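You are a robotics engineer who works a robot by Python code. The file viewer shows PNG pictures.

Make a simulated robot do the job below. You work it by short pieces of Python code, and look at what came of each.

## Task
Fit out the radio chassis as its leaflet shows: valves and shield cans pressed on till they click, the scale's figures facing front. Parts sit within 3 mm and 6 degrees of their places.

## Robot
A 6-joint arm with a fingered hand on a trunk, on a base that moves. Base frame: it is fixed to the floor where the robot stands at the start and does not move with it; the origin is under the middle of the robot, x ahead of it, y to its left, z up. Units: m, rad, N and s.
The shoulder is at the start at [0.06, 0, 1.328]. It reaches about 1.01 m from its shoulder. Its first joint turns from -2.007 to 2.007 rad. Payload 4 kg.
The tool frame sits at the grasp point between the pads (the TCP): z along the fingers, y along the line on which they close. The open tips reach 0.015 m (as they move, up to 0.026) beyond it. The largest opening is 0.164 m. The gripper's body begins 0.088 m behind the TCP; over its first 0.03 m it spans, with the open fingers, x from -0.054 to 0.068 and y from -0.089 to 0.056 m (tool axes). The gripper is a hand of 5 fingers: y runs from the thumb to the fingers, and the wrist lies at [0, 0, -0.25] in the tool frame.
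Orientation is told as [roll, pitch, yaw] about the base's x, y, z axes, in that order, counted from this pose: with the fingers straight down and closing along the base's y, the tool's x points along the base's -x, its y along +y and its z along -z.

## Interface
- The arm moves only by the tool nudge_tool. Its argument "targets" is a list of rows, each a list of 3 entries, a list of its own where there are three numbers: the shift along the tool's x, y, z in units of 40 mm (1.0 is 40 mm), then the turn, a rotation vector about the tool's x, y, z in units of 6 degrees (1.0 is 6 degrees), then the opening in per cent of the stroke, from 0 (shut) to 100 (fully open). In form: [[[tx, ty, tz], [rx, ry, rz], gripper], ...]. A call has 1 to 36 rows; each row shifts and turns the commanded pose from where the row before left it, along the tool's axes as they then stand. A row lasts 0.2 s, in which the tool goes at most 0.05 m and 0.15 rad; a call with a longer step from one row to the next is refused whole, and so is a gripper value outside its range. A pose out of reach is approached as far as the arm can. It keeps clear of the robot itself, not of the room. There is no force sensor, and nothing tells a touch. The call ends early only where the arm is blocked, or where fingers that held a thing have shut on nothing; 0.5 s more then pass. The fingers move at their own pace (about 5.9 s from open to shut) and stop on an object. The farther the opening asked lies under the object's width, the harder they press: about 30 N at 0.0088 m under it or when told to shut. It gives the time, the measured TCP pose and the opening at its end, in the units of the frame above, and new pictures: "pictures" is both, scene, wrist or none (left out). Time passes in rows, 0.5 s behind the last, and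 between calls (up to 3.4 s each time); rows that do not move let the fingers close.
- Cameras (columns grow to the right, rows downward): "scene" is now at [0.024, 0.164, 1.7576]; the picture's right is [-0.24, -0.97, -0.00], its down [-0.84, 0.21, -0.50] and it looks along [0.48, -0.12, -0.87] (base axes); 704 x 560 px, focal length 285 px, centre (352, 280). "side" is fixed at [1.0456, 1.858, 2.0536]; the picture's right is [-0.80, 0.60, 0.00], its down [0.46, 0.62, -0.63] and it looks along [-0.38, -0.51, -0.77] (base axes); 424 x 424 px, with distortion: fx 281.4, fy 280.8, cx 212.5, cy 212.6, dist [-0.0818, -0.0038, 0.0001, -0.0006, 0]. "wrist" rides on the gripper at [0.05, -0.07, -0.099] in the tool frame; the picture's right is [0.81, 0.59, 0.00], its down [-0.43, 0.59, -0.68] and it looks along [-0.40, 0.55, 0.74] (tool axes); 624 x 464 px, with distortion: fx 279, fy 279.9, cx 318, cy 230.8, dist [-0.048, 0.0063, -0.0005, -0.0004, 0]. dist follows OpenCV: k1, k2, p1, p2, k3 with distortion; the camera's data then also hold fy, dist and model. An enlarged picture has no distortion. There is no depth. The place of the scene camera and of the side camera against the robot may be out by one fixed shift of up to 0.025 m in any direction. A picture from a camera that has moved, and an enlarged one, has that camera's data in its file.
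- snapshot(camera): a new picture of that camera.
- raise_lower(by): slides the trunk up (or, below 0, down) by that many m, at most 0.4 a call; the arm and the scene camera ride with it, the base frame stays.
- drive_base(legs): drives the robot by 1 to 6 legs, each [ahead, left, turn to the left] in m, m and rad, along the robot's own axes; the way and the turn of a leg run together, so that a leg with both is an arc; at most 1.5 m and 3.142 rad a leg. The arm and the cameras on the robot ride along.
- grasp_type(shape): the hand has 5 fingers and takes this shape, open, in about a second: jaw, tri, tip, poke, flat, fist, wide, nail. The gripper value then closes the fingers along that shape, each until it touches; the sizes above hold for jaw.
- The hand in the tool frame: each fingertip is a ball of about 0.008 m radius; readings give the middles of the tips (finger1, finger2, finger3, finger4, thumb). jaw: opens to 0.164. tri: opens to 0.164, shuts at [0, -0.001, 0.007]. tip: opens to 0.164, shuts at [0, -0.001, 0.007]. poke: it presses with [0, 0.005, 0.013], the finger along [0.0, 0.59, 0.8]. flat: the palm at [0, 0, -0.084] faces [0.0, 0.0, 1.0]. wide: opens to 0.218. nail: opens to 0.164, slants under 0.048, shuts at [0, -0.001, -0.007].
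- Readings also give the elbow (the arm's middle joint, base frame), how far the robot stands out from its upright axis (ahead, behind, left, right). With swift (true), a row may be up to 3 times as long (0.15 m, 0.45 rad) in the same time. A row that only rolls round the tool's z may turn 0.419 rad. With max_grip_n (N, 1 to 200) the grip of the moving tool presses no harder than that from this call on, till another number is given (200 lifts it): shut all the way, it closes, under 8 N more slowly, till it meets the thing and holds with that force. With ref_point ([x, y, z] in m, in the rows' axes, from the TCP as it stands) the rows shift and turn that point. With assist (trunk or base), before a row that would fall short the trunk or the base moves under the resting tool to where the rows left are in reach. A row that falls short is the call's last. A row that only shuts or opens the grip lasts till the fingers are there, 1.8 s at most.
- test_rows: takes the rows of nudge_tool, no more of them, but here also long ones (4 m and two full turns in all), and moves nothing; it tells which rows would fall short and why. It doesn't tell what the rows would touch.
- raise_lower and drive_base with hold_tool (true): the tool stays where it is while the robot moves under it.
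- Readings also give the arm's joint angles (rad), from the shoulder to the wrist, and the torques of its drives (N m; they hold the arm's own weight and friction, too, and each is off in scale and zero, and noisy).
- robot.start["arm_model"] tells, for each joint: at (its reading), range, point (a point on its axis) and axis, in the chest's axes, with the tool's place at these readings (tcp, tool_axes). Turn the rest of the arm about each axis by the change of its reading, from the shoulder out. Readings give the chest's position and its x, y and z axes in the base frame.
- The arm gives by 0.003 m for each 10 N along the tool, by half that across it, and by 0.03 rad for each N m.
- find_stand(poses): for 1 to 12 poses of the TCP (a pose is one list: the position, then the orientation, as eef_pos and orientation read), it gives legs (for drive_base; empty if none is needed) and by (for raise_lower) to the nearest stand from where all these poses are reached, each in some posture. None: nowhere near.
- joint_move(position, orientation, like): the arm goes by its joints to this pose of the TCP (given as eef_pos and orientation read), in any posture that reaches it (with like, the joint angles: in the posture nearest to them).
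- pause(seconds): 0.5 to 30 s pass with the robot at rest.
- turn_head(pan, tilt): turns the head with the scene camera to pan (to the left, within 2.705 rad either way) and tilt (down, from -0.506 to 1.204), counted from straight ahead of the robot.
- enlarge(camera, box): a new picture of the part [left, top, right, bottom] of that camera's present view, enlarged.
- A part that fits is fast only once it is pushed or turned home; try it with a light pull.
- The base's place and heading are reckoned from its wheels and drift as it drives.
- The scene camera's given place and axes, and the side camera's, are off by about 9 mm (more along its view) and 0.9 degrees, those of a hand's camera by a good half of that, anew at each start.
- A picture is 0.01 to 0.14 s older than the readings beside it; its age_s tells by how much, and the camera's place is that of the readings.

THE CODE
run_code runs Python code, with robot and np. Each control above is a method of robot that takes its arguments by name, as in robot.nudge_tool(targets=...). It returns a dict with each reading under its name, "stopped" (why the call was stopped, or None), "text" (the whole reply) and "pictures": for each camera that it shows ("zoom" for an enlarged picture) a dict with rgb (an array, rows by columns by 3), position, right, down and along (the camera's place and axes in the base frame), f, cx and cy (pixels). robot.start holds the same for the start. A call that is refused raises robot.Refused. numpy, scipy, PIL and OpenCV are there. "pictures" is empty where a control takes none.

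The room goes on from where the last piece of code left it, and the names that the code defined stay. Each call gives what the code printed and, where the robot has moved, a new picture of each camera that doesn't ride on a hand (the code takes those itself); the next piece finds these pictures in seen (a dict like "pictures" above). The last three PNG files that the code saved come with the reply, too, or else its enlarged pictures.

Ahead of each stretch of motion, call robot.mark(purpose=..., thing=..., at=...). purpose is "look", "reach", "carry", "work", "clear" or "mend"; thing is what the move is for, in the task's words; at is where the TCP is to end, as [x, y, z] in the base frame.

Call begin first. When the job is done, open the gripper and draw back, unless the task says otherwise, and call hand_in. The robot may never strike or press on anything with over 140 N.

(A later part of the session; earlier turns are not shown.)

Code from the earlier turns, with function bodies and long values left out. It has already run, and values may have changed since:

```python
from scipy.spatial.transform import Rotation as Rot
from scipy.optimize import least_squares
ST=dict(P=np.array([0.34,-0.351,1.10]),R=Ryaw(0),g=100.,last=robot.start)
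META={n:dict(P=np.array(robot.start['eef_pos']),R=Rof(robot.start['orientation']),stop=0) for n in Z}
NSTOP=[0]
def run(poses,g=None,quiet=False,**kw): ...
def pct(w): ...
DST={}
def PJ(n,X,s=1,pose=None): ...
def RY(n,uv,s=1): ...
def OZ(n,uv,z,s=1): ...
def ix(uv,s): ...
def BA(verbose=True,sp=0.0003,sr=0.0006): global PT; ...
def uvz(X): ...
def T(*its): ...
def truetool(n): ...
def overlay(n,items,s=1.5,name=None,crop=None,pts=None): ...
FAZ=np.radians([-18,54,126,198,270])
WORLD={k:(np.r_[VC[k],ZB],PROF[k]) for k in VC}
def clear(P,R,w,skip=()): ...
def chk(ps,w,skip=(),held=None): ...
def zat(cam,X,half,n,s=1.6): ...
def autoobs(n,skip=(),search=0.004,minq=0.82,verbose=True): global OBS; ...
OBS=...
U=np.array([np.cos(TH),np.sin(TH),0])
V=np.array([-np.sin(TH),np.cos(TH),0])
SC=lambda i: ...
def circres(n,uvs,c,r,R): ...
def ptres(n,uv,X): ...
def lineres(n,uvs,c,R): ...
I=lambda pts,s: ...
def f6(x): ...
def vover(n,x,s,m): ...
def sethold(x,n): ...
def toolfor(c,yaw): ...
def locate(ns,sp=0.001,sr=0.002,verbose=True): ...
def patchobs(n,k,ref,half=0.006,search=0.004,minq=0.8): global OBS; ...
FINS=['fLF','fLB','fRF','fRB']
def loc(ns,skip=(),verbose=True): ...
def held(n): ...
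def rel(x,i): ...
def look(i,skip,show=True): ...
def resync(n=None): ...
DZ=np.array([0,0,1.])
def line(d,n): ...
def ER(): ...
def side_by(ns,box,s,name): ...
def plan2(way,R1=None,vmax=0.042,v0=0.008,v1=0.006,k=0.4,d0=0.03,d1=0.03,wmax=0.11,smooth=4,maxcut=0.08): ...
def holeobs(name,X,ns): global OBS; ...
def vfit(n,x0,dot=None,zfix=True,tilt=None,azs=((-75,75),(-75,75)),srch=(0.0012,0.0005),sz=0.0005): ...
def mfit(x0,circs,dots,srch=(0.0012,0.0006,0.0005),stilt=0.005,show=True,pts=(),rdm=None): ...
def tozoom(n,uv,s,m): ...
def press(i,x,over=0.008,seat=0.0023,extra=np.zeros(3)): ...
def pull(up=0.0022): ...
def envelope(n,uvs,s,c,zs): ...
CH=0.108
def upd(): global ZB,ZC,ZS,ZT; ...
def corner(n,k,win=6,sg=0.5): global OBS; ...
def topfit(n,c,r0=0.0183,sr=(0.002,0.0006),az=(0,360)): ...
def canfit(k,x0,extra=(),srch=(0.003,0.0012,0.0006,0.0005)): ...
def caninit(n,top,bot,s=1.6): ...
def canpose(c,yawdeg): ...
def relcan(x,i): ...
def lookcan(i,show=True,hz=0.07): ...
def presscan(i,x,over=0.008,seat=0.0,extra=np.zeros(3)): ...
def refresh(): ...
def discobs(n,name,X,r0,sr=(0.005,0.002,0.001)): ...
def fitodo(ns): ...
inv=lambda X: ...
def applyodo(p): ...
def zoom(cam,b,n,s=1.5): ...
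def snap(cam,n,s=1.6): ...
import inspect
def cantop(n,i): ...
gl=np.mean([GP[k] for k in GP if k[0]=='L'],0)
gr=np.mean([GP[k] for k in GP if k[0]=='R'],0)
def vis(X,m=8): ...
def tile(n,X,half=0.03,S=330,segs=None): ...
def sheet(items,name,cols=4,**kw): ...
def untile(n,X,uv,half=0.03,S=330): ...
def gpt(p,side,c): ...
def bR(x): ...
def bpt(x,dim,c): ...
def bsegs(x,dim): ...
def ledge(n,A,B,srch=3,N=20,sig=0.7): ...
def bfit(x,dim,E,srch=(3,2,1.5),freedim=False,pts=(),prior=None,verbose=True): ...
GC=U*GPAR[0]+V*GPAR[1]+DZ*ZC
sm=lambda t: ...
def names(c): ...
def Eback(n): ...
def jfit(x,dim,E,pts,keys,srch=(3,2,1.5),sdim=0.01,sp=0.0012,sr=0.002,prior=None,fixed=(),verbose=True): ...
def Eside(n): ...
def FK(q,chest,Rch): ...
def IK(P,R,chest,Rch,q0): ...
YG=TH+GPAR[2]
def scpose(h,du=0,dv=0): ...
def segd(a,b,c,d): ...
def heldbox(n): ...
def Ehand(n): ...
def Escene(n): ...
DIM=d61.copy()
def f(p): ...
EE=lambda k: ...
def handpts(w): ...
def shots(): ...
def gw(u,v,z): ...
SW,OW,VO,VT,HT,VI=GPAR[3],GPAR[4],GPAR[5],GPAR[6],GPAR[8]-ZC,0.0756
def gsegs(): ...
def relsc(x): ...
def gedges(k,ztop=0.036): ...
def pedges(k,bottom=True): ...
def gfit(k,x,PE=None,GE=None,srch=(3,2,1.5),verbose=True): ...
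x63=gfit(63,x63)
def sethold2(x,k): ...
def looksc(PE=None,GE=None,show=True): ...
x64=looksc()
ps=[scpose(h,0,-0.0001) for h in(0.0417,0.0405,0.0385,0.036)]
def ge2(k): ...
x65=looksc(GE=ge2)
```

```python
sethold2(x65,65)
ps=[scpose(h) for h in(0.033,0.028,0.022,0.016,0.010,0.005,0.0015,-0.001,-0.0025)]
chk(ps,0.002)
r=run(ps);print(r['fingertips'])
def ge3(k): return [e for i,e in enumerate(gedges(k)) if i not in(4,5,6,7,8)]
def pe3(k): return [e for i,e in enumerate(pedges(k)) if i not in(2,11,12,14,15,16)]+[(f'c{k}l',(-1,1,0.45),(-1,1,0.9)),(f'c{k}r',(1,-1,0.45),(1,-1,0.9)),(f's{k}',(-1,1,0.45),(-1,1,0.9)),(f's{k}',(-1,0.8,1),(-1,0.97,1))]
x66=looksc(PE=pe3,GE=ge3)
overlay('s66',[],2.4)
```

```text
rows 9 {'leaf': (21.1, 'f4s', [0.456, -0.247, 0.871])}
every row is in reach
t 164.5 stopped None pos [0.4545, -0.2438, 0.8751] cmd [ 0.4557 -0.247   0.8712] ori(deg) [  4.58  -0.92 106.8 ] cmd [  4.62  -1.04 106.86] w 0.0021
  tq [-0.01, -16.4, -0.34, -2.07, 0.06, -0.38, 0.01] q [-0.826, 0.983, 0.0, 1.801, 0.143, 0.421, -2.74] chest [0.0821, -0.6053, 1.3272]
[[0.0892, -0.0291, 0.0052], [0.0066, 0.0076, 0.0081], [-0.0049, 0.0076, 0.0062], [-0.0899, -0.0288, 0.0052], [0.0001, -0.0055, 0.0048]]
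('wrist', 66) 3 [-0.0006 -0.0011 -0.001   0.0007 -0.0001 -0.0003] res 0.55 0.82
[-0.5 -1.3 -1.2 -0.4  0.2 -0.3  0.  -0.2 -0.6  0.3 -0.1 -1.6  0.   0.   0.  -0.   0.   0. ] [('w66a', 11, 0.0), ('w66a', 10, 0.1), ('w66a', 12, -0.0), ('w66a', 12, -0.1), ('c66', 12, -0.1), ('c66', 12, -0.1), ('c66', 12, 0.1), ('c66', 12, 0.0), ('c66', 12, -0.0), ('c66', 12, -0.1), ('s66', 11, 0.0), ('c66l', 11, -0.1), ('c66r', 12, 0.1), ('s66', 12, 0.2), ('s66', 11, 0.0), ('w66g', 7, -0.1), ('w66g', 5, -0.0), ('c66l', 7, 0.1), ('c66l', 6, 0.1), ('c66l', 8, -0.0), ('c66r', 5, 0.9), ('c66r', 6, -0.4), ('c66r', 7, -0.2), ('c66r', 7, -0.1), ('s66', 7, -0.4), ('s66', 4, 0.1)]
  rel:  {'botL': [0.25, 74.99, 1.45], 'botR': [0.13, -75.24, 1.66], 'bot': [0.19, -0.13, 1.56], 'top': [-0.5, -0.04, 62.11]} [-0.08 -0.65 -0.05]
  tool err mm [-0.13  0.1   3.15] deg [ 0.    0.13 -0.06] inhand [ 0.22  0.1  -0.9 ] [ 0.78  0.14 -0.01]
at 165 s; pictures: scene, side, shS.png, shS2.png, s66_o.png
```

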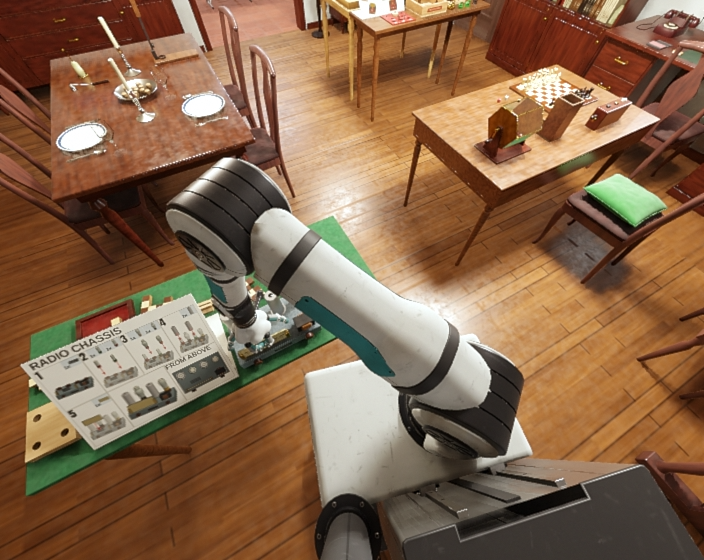

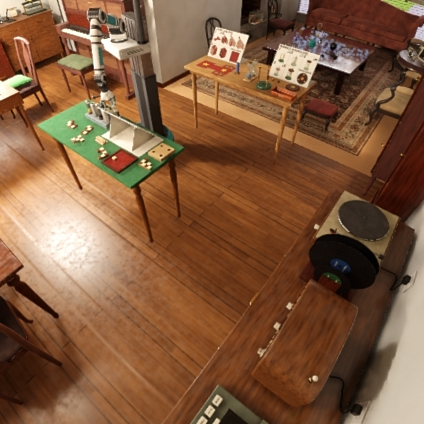

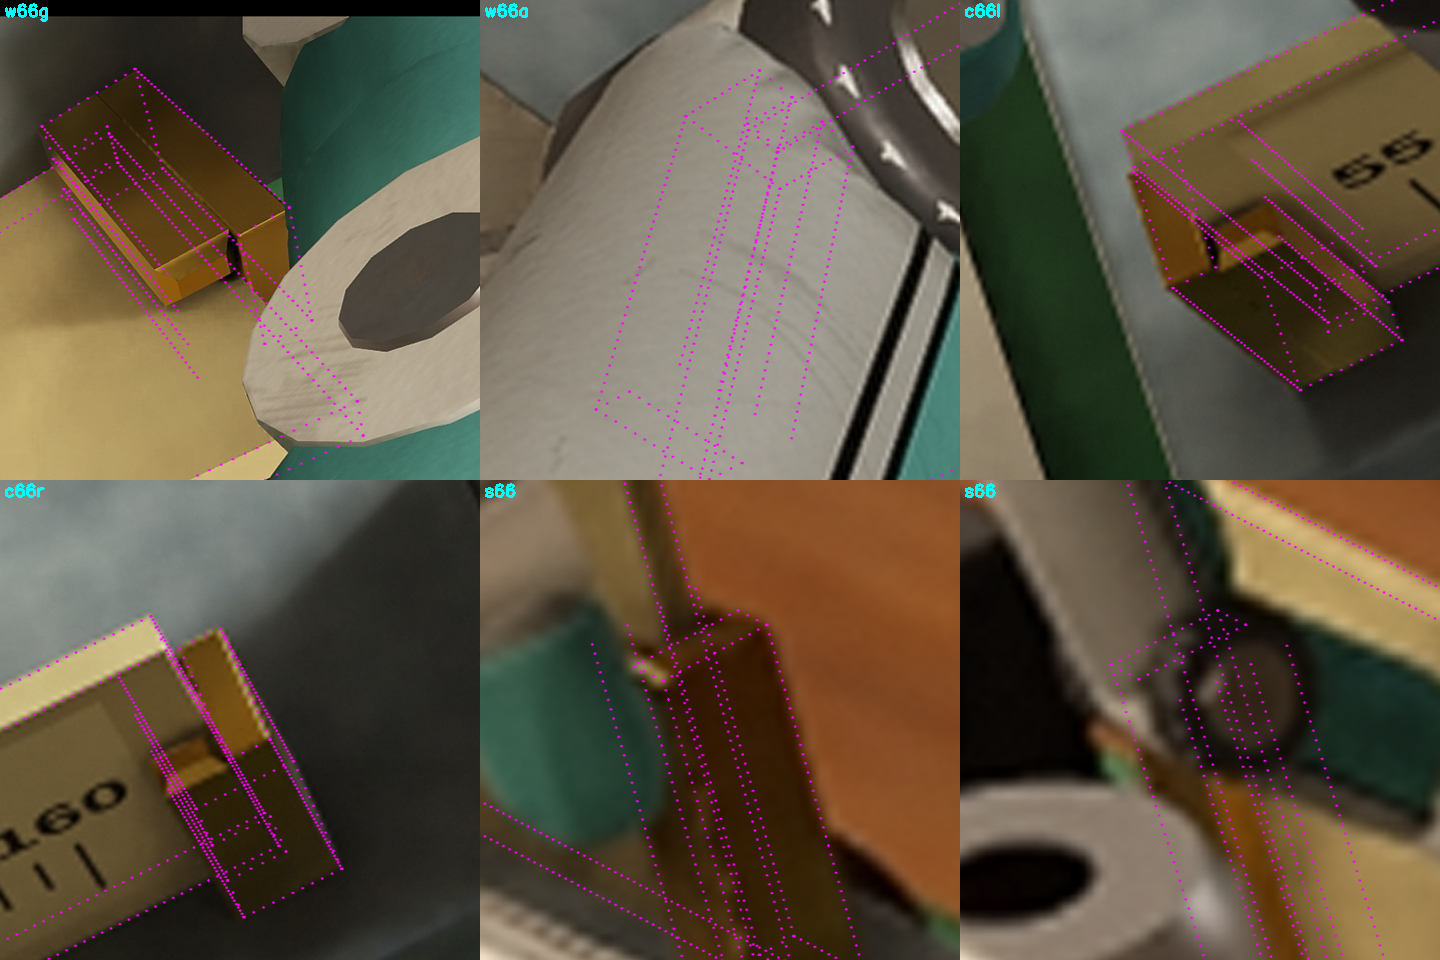

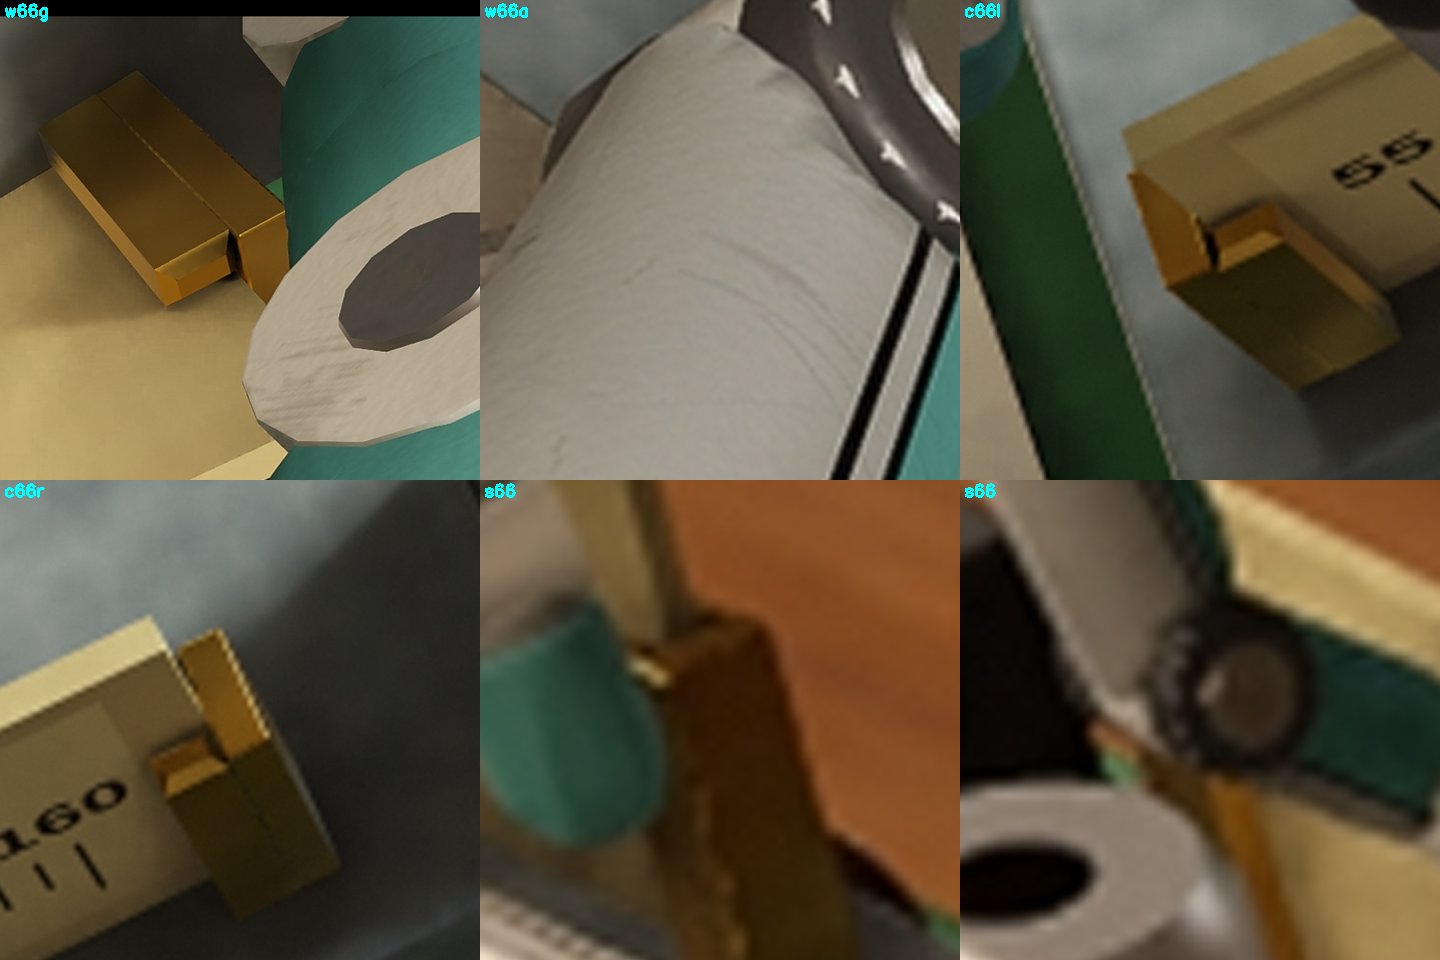

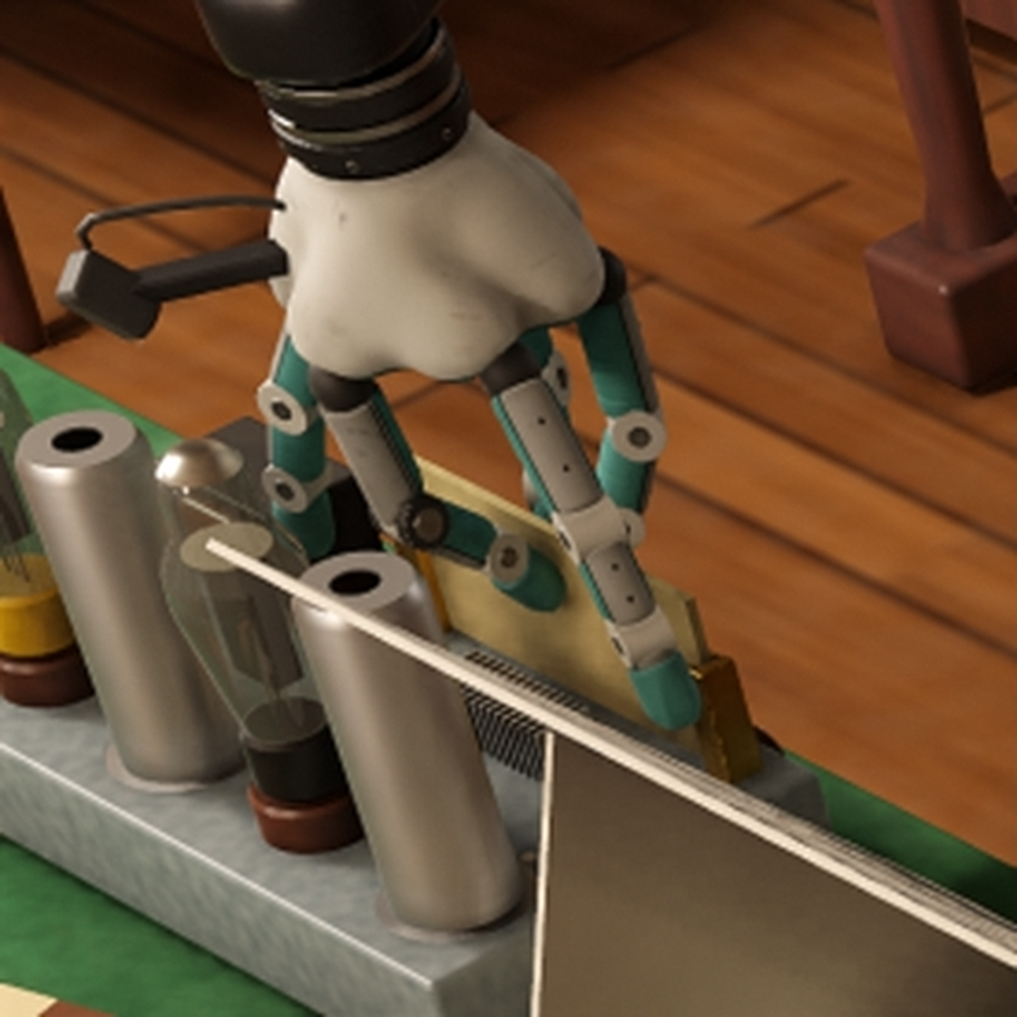

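```python
zoom('scene',[70,350,200,455],'lf66',1.5)
zat('side',GC+DZ*0.01-V*0.04,12,'s66z',0);zat('wrist',gw(0,-0.06,0),40,'w66z',0);zat('scene',gw(0,-0.05,0),14,'c66z',0)
sheet([('s66z',gw(0,-0.06,0)),('w66z',gw(0,-0.067,0)),('c66z',gw(0,-0.067,0)),('c66l',gw(0,0.067,0)),('w9c',gw(0,-0.07,0.002)),('w63a',gw(0,0.07,0.002))],'shS.png',cols=3,half=0.014,S=480)
```

```text
at 165 s; pictures: lf66.png, shS.png
```

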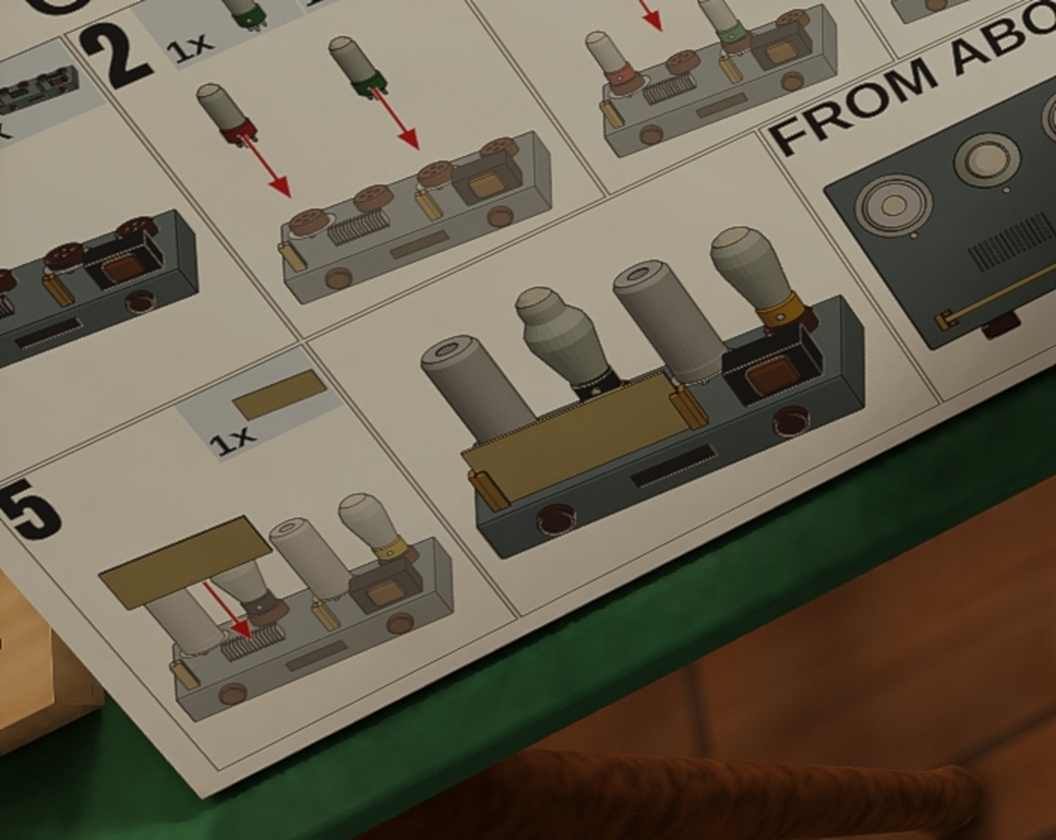

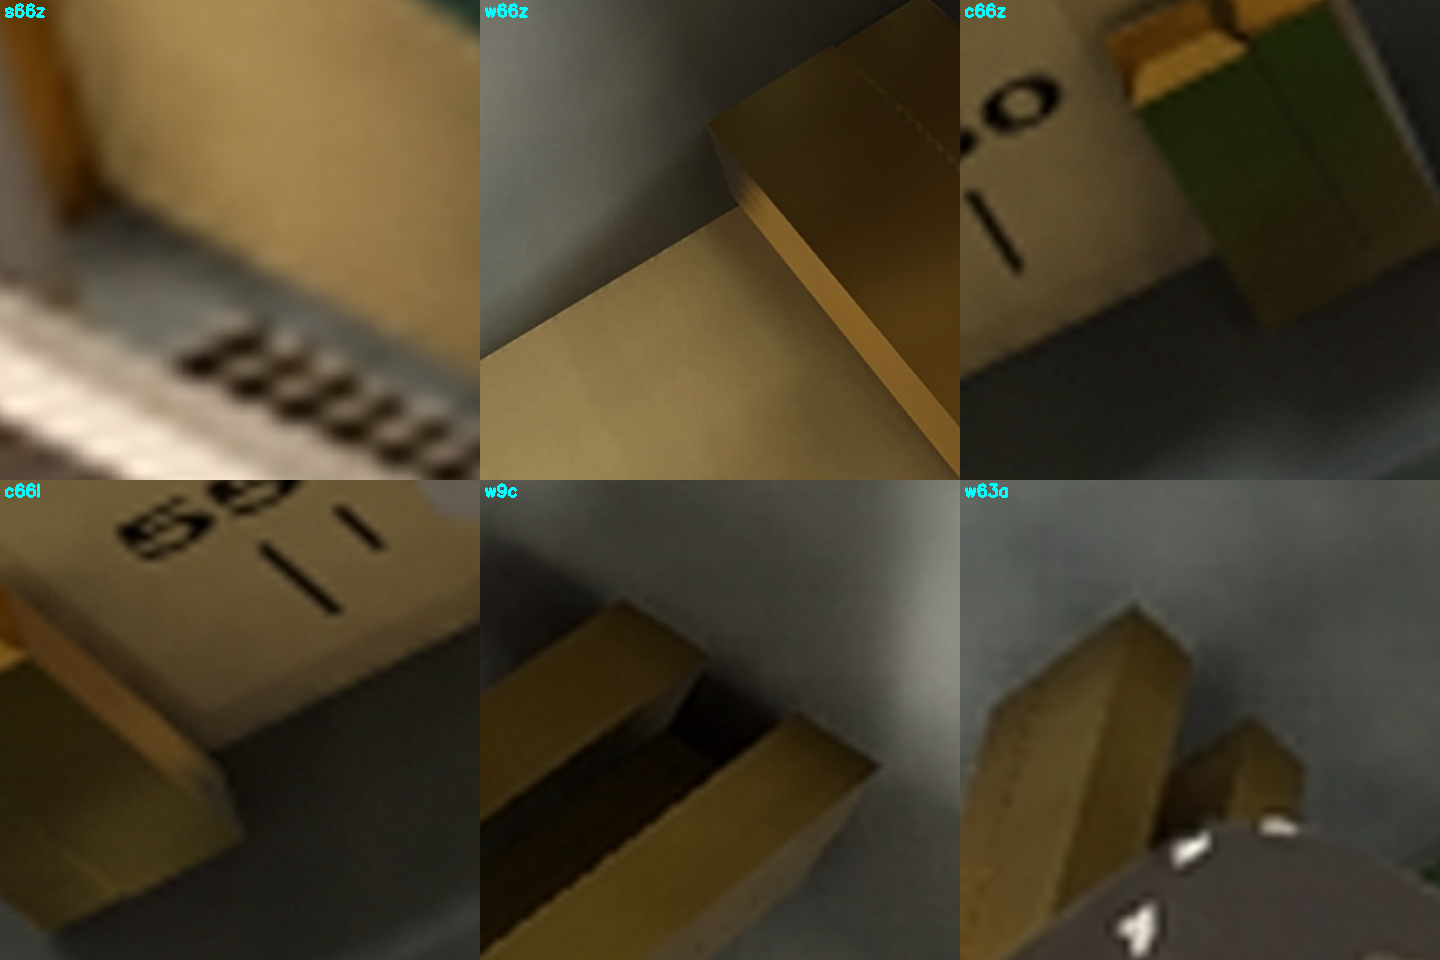

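```python
robot.mark(purpose='work',thing='scale',at=scpose(0)[0].tolist())
Pa,Ra=ST['P'].copy(),ST['R'].copy()
r=run([(Pa-DZ*d,Ra) for d in(0.002,0.0038,0.005)]);print(r['fingertips'])
x67=looksc(PE=pe3,GE=ge3,show=False)
zat('side',GC+DZ*0.01-V*0.04,12,'s67z',0);zat('wrist',gw(0,-0.06,0),40,'w67z',0);zat('scene',gw(0,-0.05,0),14,'c67z',0)
sheet([(n_%k_,X) for k_ in(66,67) for n_,X in[('s%dz',gw(0,-0.06,0)),('w%dz',gw(0,-0.067,0)),('c%dl',gw(0,0.067,0))]],'shS.png',cols=3,half=0.014,S=480)
```

```text
t 165.5 stopped None pos [0.4552, -0.2437, 0.8746] cmd [ 0.4557 -0.247   0.8662] ori(deg) [  4.58  -1.15 106.74] cmd [  4.62  -1.04 106.86] w 0.003
  tq [-1.23, -12.95, 0.05, -2.34, 0.15, -0.8, 0.1] q [-0.827, 0.99, 0.0, 1.794, 0.143, 0.421, -2.74] chest [0.0802, -0.6061, 1.3273]
[[0.0892, -0.0291, 0.0052], [0.0064, 0.0091, 0.0083], [-0.0049, 0.0076, 0.0062], [-0.0899, -0.0288, 0.0052], [0.0005, -0.0055, 0.0043]]
('wrist', 67) 3 [-0.0006 -0.0017 -0.0012  0.001   0.0002 -0.0007] res 0.62 1.03
[-0.3 -1.7 -1.4 -0.1 -0.9 -2.7 -0.5  0.   1.2  0.4 -0.4 -2.9  0.   0.   0.  -1.3  0.1 -0. ] [('w67a', 12, 0.0), ('w67a', 12, -0.2), ('c67', 12, -0.1), ('c67', 12, 0.1), ('c67', 12, 0.1), ('c67', 12, 0.1), ('c67', 12, 0.1), ('c67', 12, 0.1), ('s67', 11, 0.2), ('c67l', 12, 0.2), ('c67r', 12, -0.3), ('s67', 12, -0.2), ('s67', 11, -0.0), ('w67g', 8, 0.1), ('w67g', 5, 0.1), ('c67l', 8, -0.3), ('c67l', 6, -0.1), ('c67l', 8, -0.2), ('c67r', 6, 0.5), ('c67r', 7, -0.1), ('c67r', 5, 0.4), ('c67r', 5, -0.3), ('s67', 7, 0.1), ('s67', 3, 0.7), ('s67', 4, 0.8)]
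  rel:  {'botL': [1.24, 75.55, -0.96], 'botR': [1.43, -74.67, -0.94], 'bot': [1.34, 0.44, -0.95], 'top': [0.32, 0.45, 59.6]} [-0.01 -0.96  0.07]
  tool err mm [0.2  0.44 6.86] deg [ 0.24 -0.03 -0.14] inhand [ 0.03 -0.51  0.26] [ 0.86  0.27 -0.21]
at 166 s; pictures: scene, side, shS.png
```

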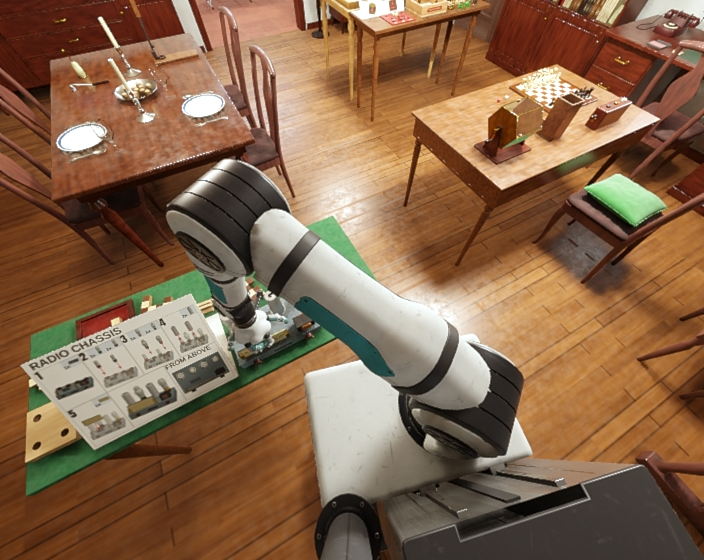

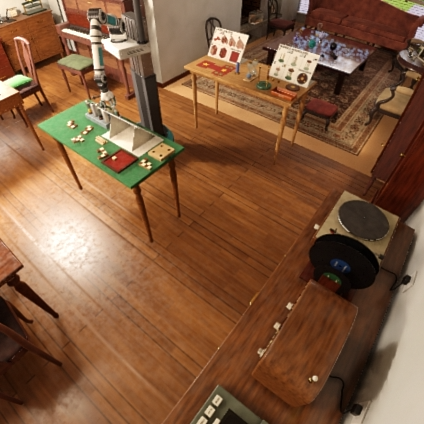

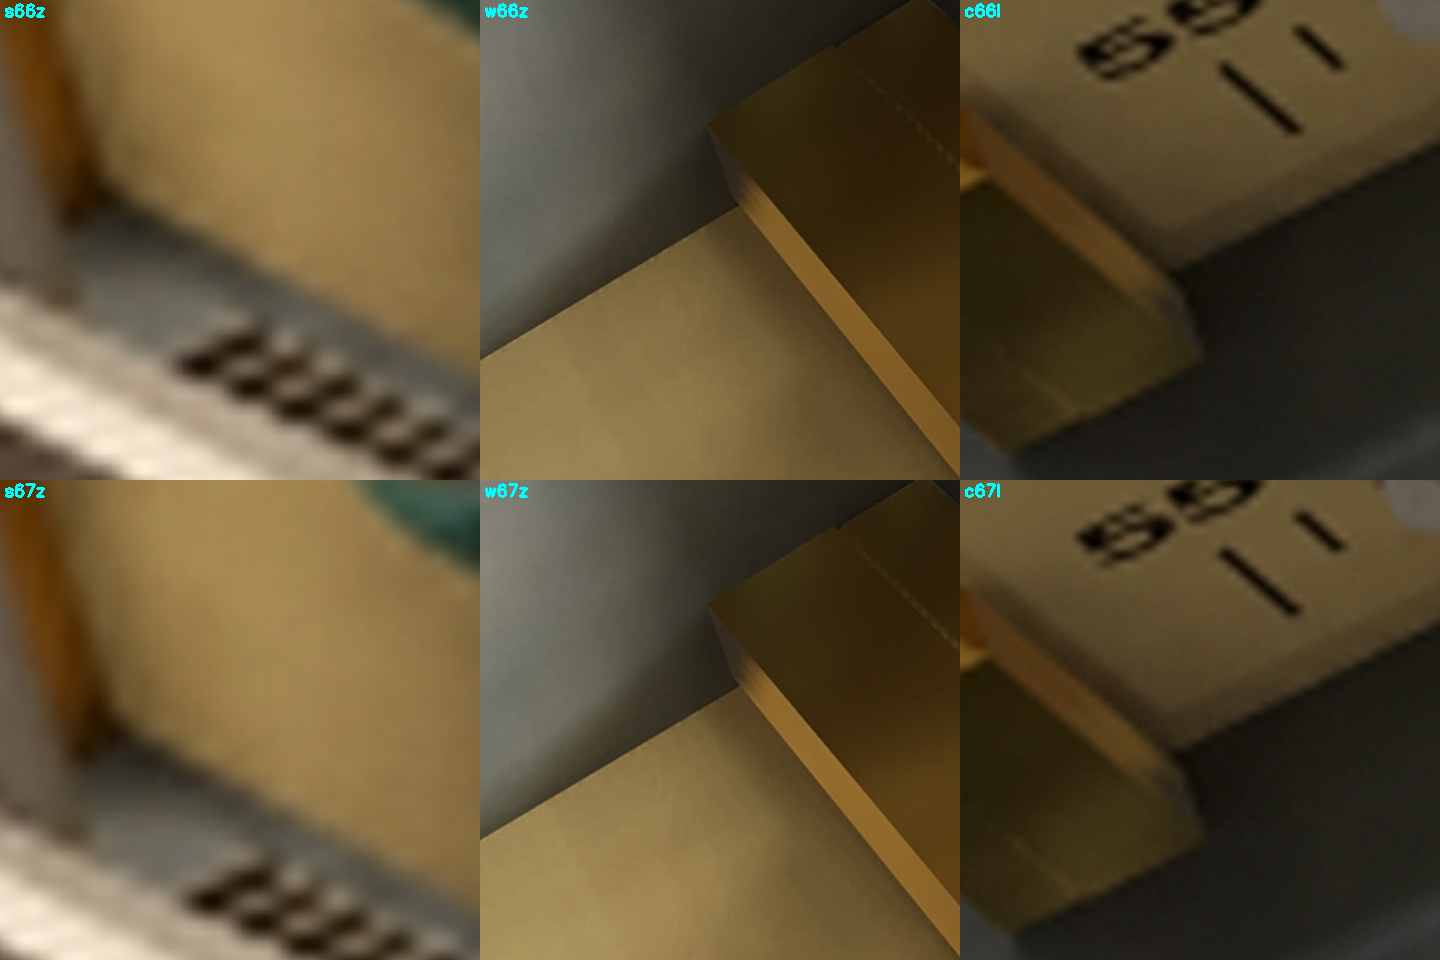

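```python
def topshift(n):
    DST[('side',META[n]['stop'])]=np.zeros(6);out=[]
    for a,b in[((-1,-0.85,1),(-1,-0.3,1)),((1,-0.85,-1),(1,-0.55,-1))]:
        A,B=bpt(x66,DIM,a),bpt(x66,DIM,b);e=ledge(n,A,B,5,N=30)
        out.append(round(float(np.median([((q-PJ(n,A*(1-t)+B*t))@m)/((PJ(n,A+DZ*0.001)-PJ(n,A))@m) for t,q,m in e])),2))
    return out
print(topshift('s66'),topshift('s67'))
Pa=ST['P'].copy();d=0.005+0.00315+0.0005+0.0018
r=run([(Pa+DZ*d*t,Ra) for t in(0.4,0.78,1)]);print(r['fingertips'])
k=shots();print(topshift(f's{k}'))
zat('side',GC+DZ*0.01-V*0.04,12,f's{k}z',0);zat('wrist',gw(0,-0.06,0),40,f'w{k}z',0)
sheet([(n_%k_,X) for k_ in(67,68) for n_,X in[('s%dz',gw(0,-0.06,0)),('w%dz',gw(0,-0.067,0)),('c%dl',gw(0,0.067,0))]],'shS.png',cols=3,half=0.014,S=480)
```

```text
[0.0, -0.3] [0.28, -0.3]
t 166.5 stopped None pos [0.455, -0.2436, 0.8766] cmd [ 0.4557 -0.247   0.8766] ori(deg) [  4.7   -1.03 106.68] cmd [  4.62  -1.04 106.86] w 0.0032
  tq [-1.03, -19.97, -0.2, -2.78, 0.09, 1.09, 0.06] q [-0.827, 0.976, 0.0, 1.808, 0.141, 0.419, -2.737] chest [0.0829, -0.6037, 1.3286]
[[0.0892, -0.0291, 0.0052], [0.0059, 0.0086, 0.0069], [-0.0051, 0.0076, 0.0068], [-0.0899, -0.0288, 0.0052], [0.0, -0.0059, 0.0052]]
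[3.11, 2.39]
at 167 s; pictures: scene, side, shS.png
```

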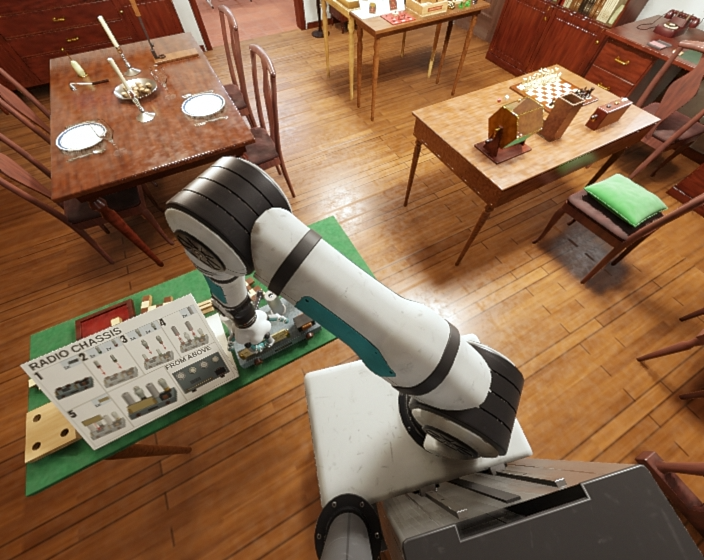

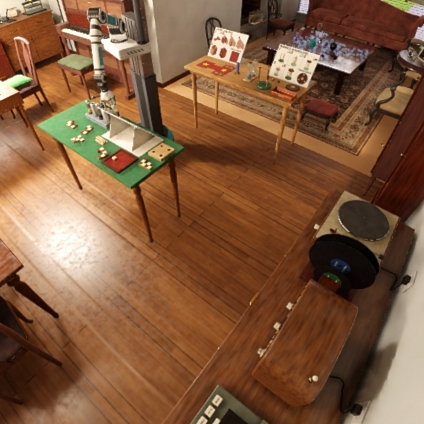

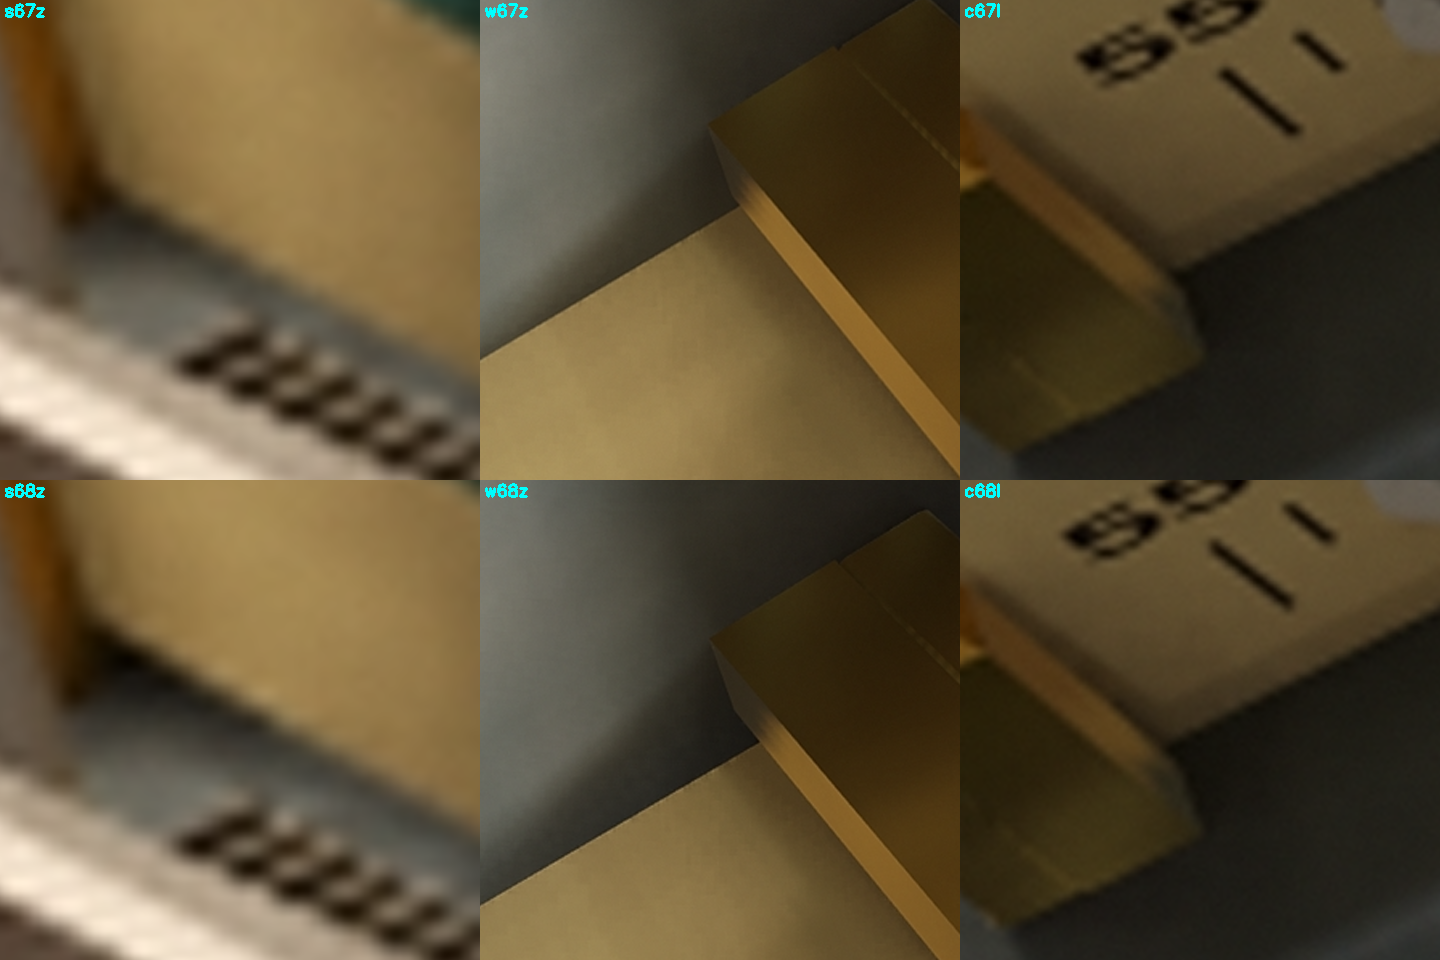

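```python
for a,b in[((766,105),(888,170)),((840,216),(943,285))]:
    X=T(('cg54',a,1.5),('c63',b,1.5));X=X[0] if isinstance(X,tuple) else X;print('transformer',uvz(X))
Pr=ST['P']-DZ*0.003
for sp in([0.094,0.005],[0.106,-0.001],[0.119,-0.011]):
    SPARE=np.array(sp);tip=Pr+Ra@np.array([sp[0]*np.cos(FAZ[0]),sp[0]*np.sin(FAZ[0]),sp[1]])
    print(sp,clear(Pr,Ra,0.018),'f1 tip',uvz(tip))
for n_,uv in[('w66z',[(253,197),(261,205)]),('w68z',[(255,232),(283,260)])]:
    q=[untile(n_,gw(0,-0.067,0),u_,0.014,480) for u_ in uv];e=PJ(n_,gw(SW,-VT,0.001))-PJ(n_,gw(SW,-VT,0));print(n_,'apparent gap mm',(q[1]-q[0])@e/(e@e))
```

```text
transformer [ 0.4076 -0.4666  0.8608]
transformer [ 0.3686 -0.4671  0.8629]
[0.094, 0.005] {'leaf': (22.0, 'f4s')} f1 tip [ 0.4076 -0.4449  0.8647]
[0.106, -0.001] {'leaf': (14.0, 'f4s')} f1 tip [ 0.4121 -0.4562  0.8701]
[0.119, -0.011] {'leaf': (12.5, 'f4s')} f1 tip [ 0.4173 -0.4686  0.8796]
w66z apparent gap mm 1.298661544996513
w68z apparent gap mm 4.666287120688696
at 167 s; pictures: none, as the robot has not moved
```

```python
Pa=ST['P'].copy()
robot.mark(purpose='work',thing='scale',at=Pr.tolist())
r=run([(Pa-DZ*0.002,Ra),(Pa-DZ*0.0034,Ra)])
Pend=ST['P']+DZ*0.17-U*0.01
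robot.mark(purpose='clear',thing='scale',at=Pend.tolist())
ps=[(ST['P'].copy(),Ra)]+plan2([ST['P']+DZ*0.06,Pend],Ra,v0=0.006,v1=0.012)
print(chk(ps,0.024))
r=run(ps,pct(0.024));print(r['fingertips'])
k=NSTOP[0];zat('side',np.array([0.51,-0.25,0.87]),26,f'sF',2.4);zat('scene',np.array([0.5,-0.26,0.86]),52,'cF',1.5);snap('wrist','wF',1.6)
```

```text
t 167.1 stopped None pos [0.4548, -0.2445, 0.877] cmd [ 0.4557 -0.247   0.8732] ori(deg) [  4.7   -1.03 106.68] cmd [  4.62  -1.04 106.86] w 0.0032
  tq [-0.38, -18.64, 0.2, -3.16, 0.1, 0.8, -0.02] q [-0.827, 0.981, 0.0, 1.805, 0.143, 0.417, -2.738] chest [0.0826, -0.6039, 1.3288]
rows 10 {'leaf': (12.3, 'f4s', [0.456, -0.247, 0.873]), 'black': (14.0, 'th.0', [0.456, -0.247, 0.873])}
every row is in reach
12.3
t 170.6 stopped None pos [0.4448, -0.245, 1.0438] cmd [ 0.446  -0.2496  1.0432] ori(deg) [  4.7   -1.03 106.8 ] cmd [  4.62  -1.04 106.86] w 0.0255
  tq [0.57, -17.17, -0.15, -5.96, 0.04, 0.13, 0.06] q [-0.84, 0.567, 0.0, 1.969, 0.094, 0.668, -2.67] chest [0.0824, -0.6051, 1.3281]
[[0.1119, -0.0356, -0.0116], [0.0124, 0.0158, 0.0058], [-0.0109, 0.0156, 0.0069], [-0.1124, -0.0363, -0.0107], [0.0002, -0.0197, 0.0066]]
at 171 s; pictures: scene, side, sF.png, cF.png, wF.png
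```

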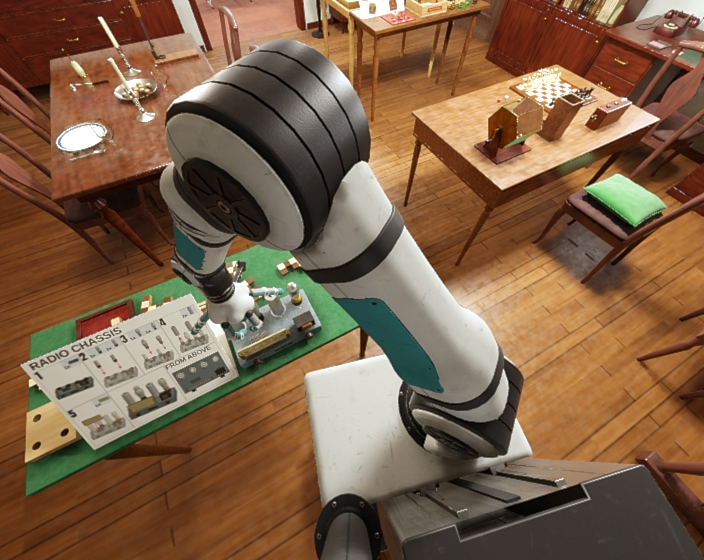

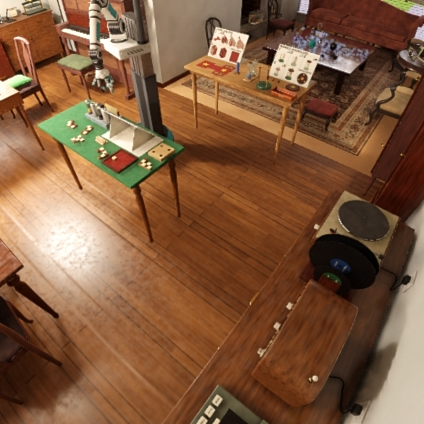

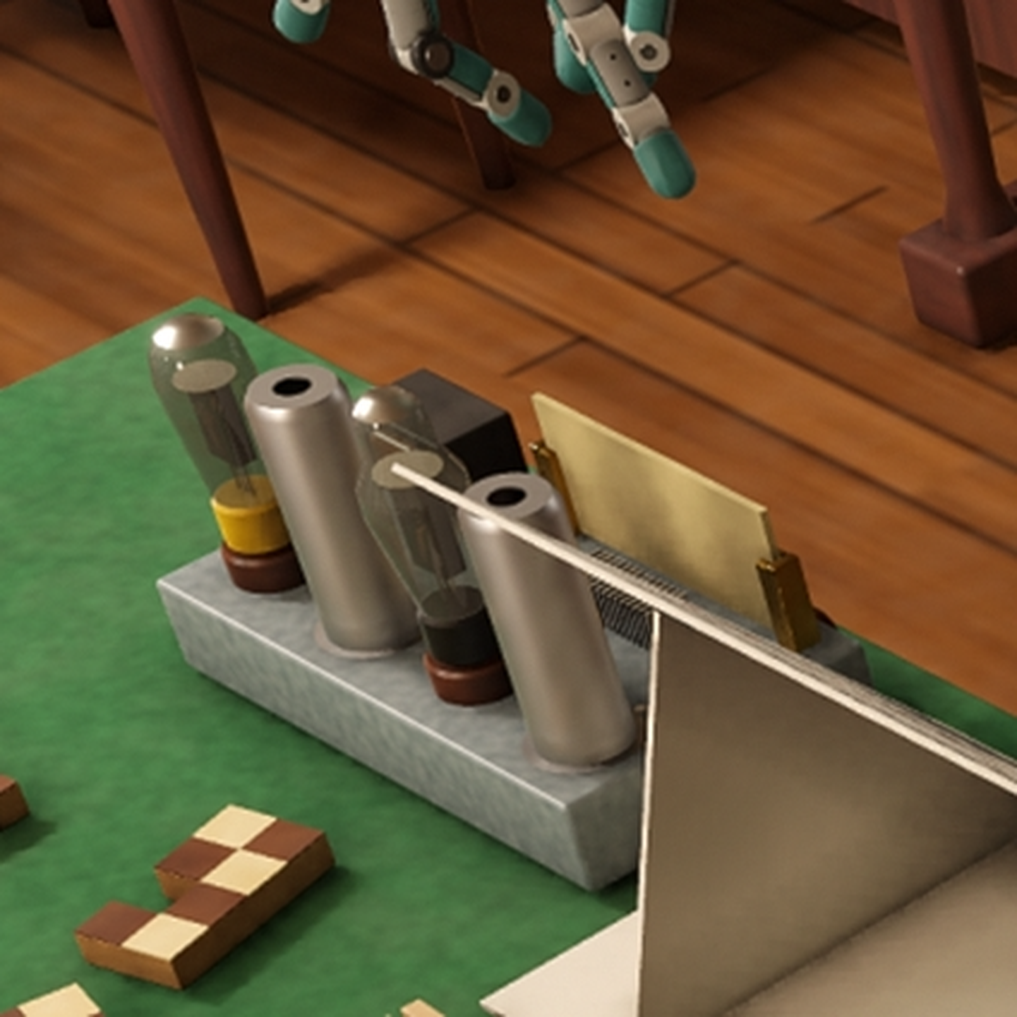

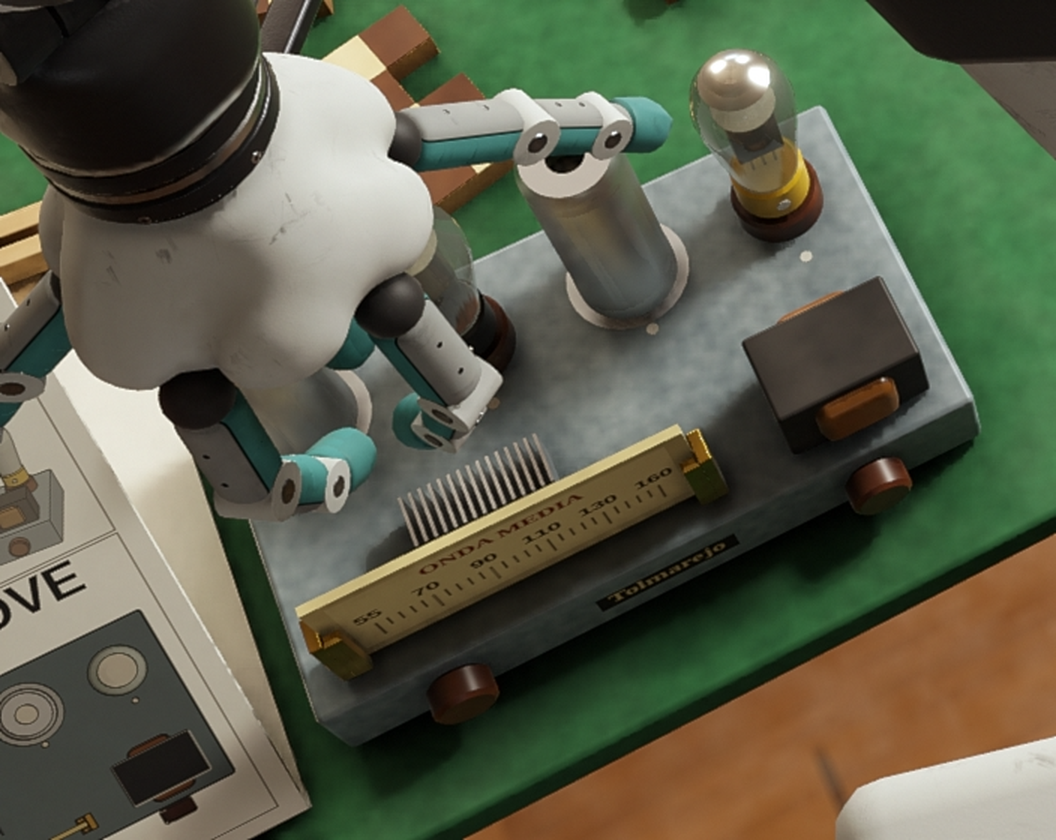

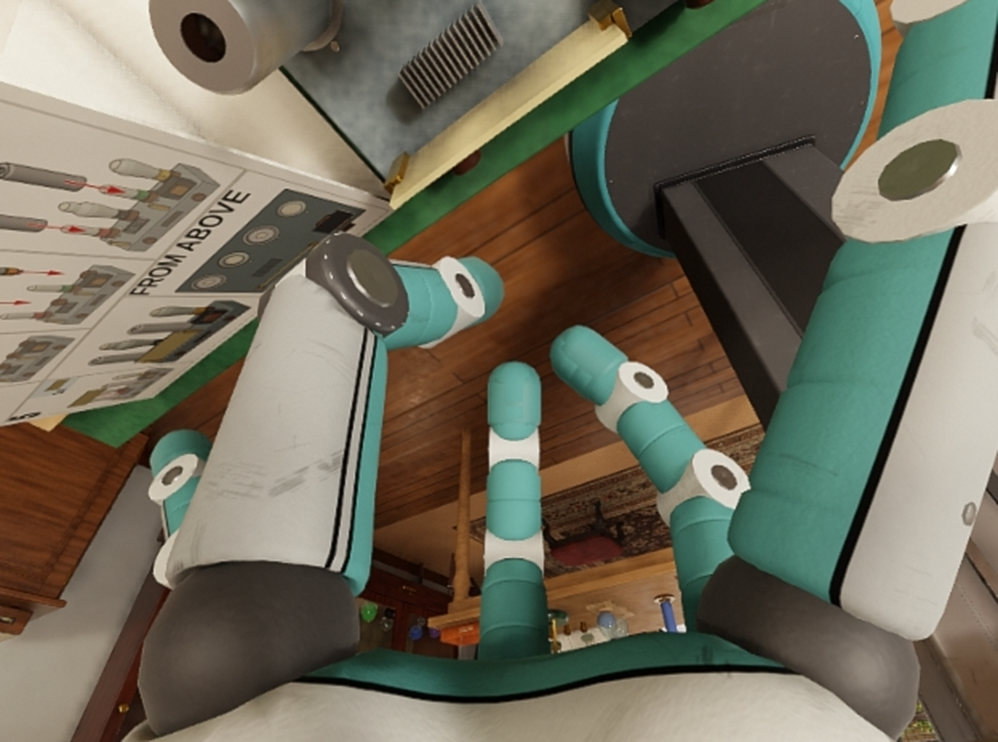

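```python
k=shots();print('scale vs pressed state, mm',topshift(f's{k}'))
zat('scene',GC+DZ*0.03,34,f'c{k}',0)
PE=[(f'c{k}',(1,-0.95,1),(1,0.95,1)),(f'c{k}',(-1,-0.95,1),(-1,0.95,1)),(f'c{k}',(-1,-0.8,-1),(-1,0.8,-1)),(f'c{k}l',(-1,1,0.45),(-1,1,0.9)),(f'c{k}r',(1,-1,0.45),(1,-1,0.9)),(f's{k}',(-1,-0.9,1),(-1,0.9,1)),(f's{k}',(-1,1,0.45),(-1,1,0.9)),(f's{k}',(1,-1,0.45),(1,-1,0.9))]
zoom('wrist',[220,0,420,150],f'w{k}a',0);PE+=[(f'w{k}a',(-1,-0.9,1),(-1,0.9,1)),(f'w{k}a',(1,-0.8,-1),(1,0.8,-1))]
for sr_ in(0.005,0.0015):
    for q in FINS+['gRBOT','gLBTB']: patchobs(f'w{k}a',q,'w63a',search=sr_)
    locate([f'w{k}a'],sp=0.002,verbose=False)
DST[('scene',k)]=DST[('scene',66)].copy()
xf=gfit(k,x66,PE,gedges(k),srch=(4,3,2,1.5),verbose=False)
DST[('side',k)]=np.zeros(6)
zat('side',SC(1)+DZ*0.06,20,'sF2',0)
for i in(0,2):
    c,r0_,e=topfit('sF2',np.r_[SC(i)[:2],ZC+CH+0.0013],0.008,sr=(0.003,0.002));print('can',i,((c-SC(i))[:2]*1000).round(1),round(r0_*1000,1))
overlay('sF2',[(c_,pr) for n_,(c_,pr) in WORLD.items() if n_ not in('red','green')],2.4)
zat('side',np.array([0.65,0.0,0.8]),64,'sF3',0)
sheet([('s2',np.array([0.65,0.0,0.8])),('sF3',np.array([0.65,0.0,0.8]))],'cmp.png',cols=2,half=0.5,S=750)
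```

```text
scale vs pressed state, mm [-0.85, -0.3]
  rel:  {'botL': [0.31, 75.36, 1.53], 'botR': [0.22, -74.87, 1.6], 'bot': [0.26, 0.25, 1.56], 'top': [0.37, 0.27, 62.12]} [-0.02  0.1  -0.04]
  tool err mm [-0.23  1.59 -0.85] deg [-0.25  0.29  0.  ] inhand [  4.19 -24.63 165.59] [ 0.24 -0.14  0.02]
can 0 [-0.3 -2.1] 7.6
can 2 [ 0.1 -0.1] 7.5
at 171 s; pictures: sF2_o.png, cmp.png
```

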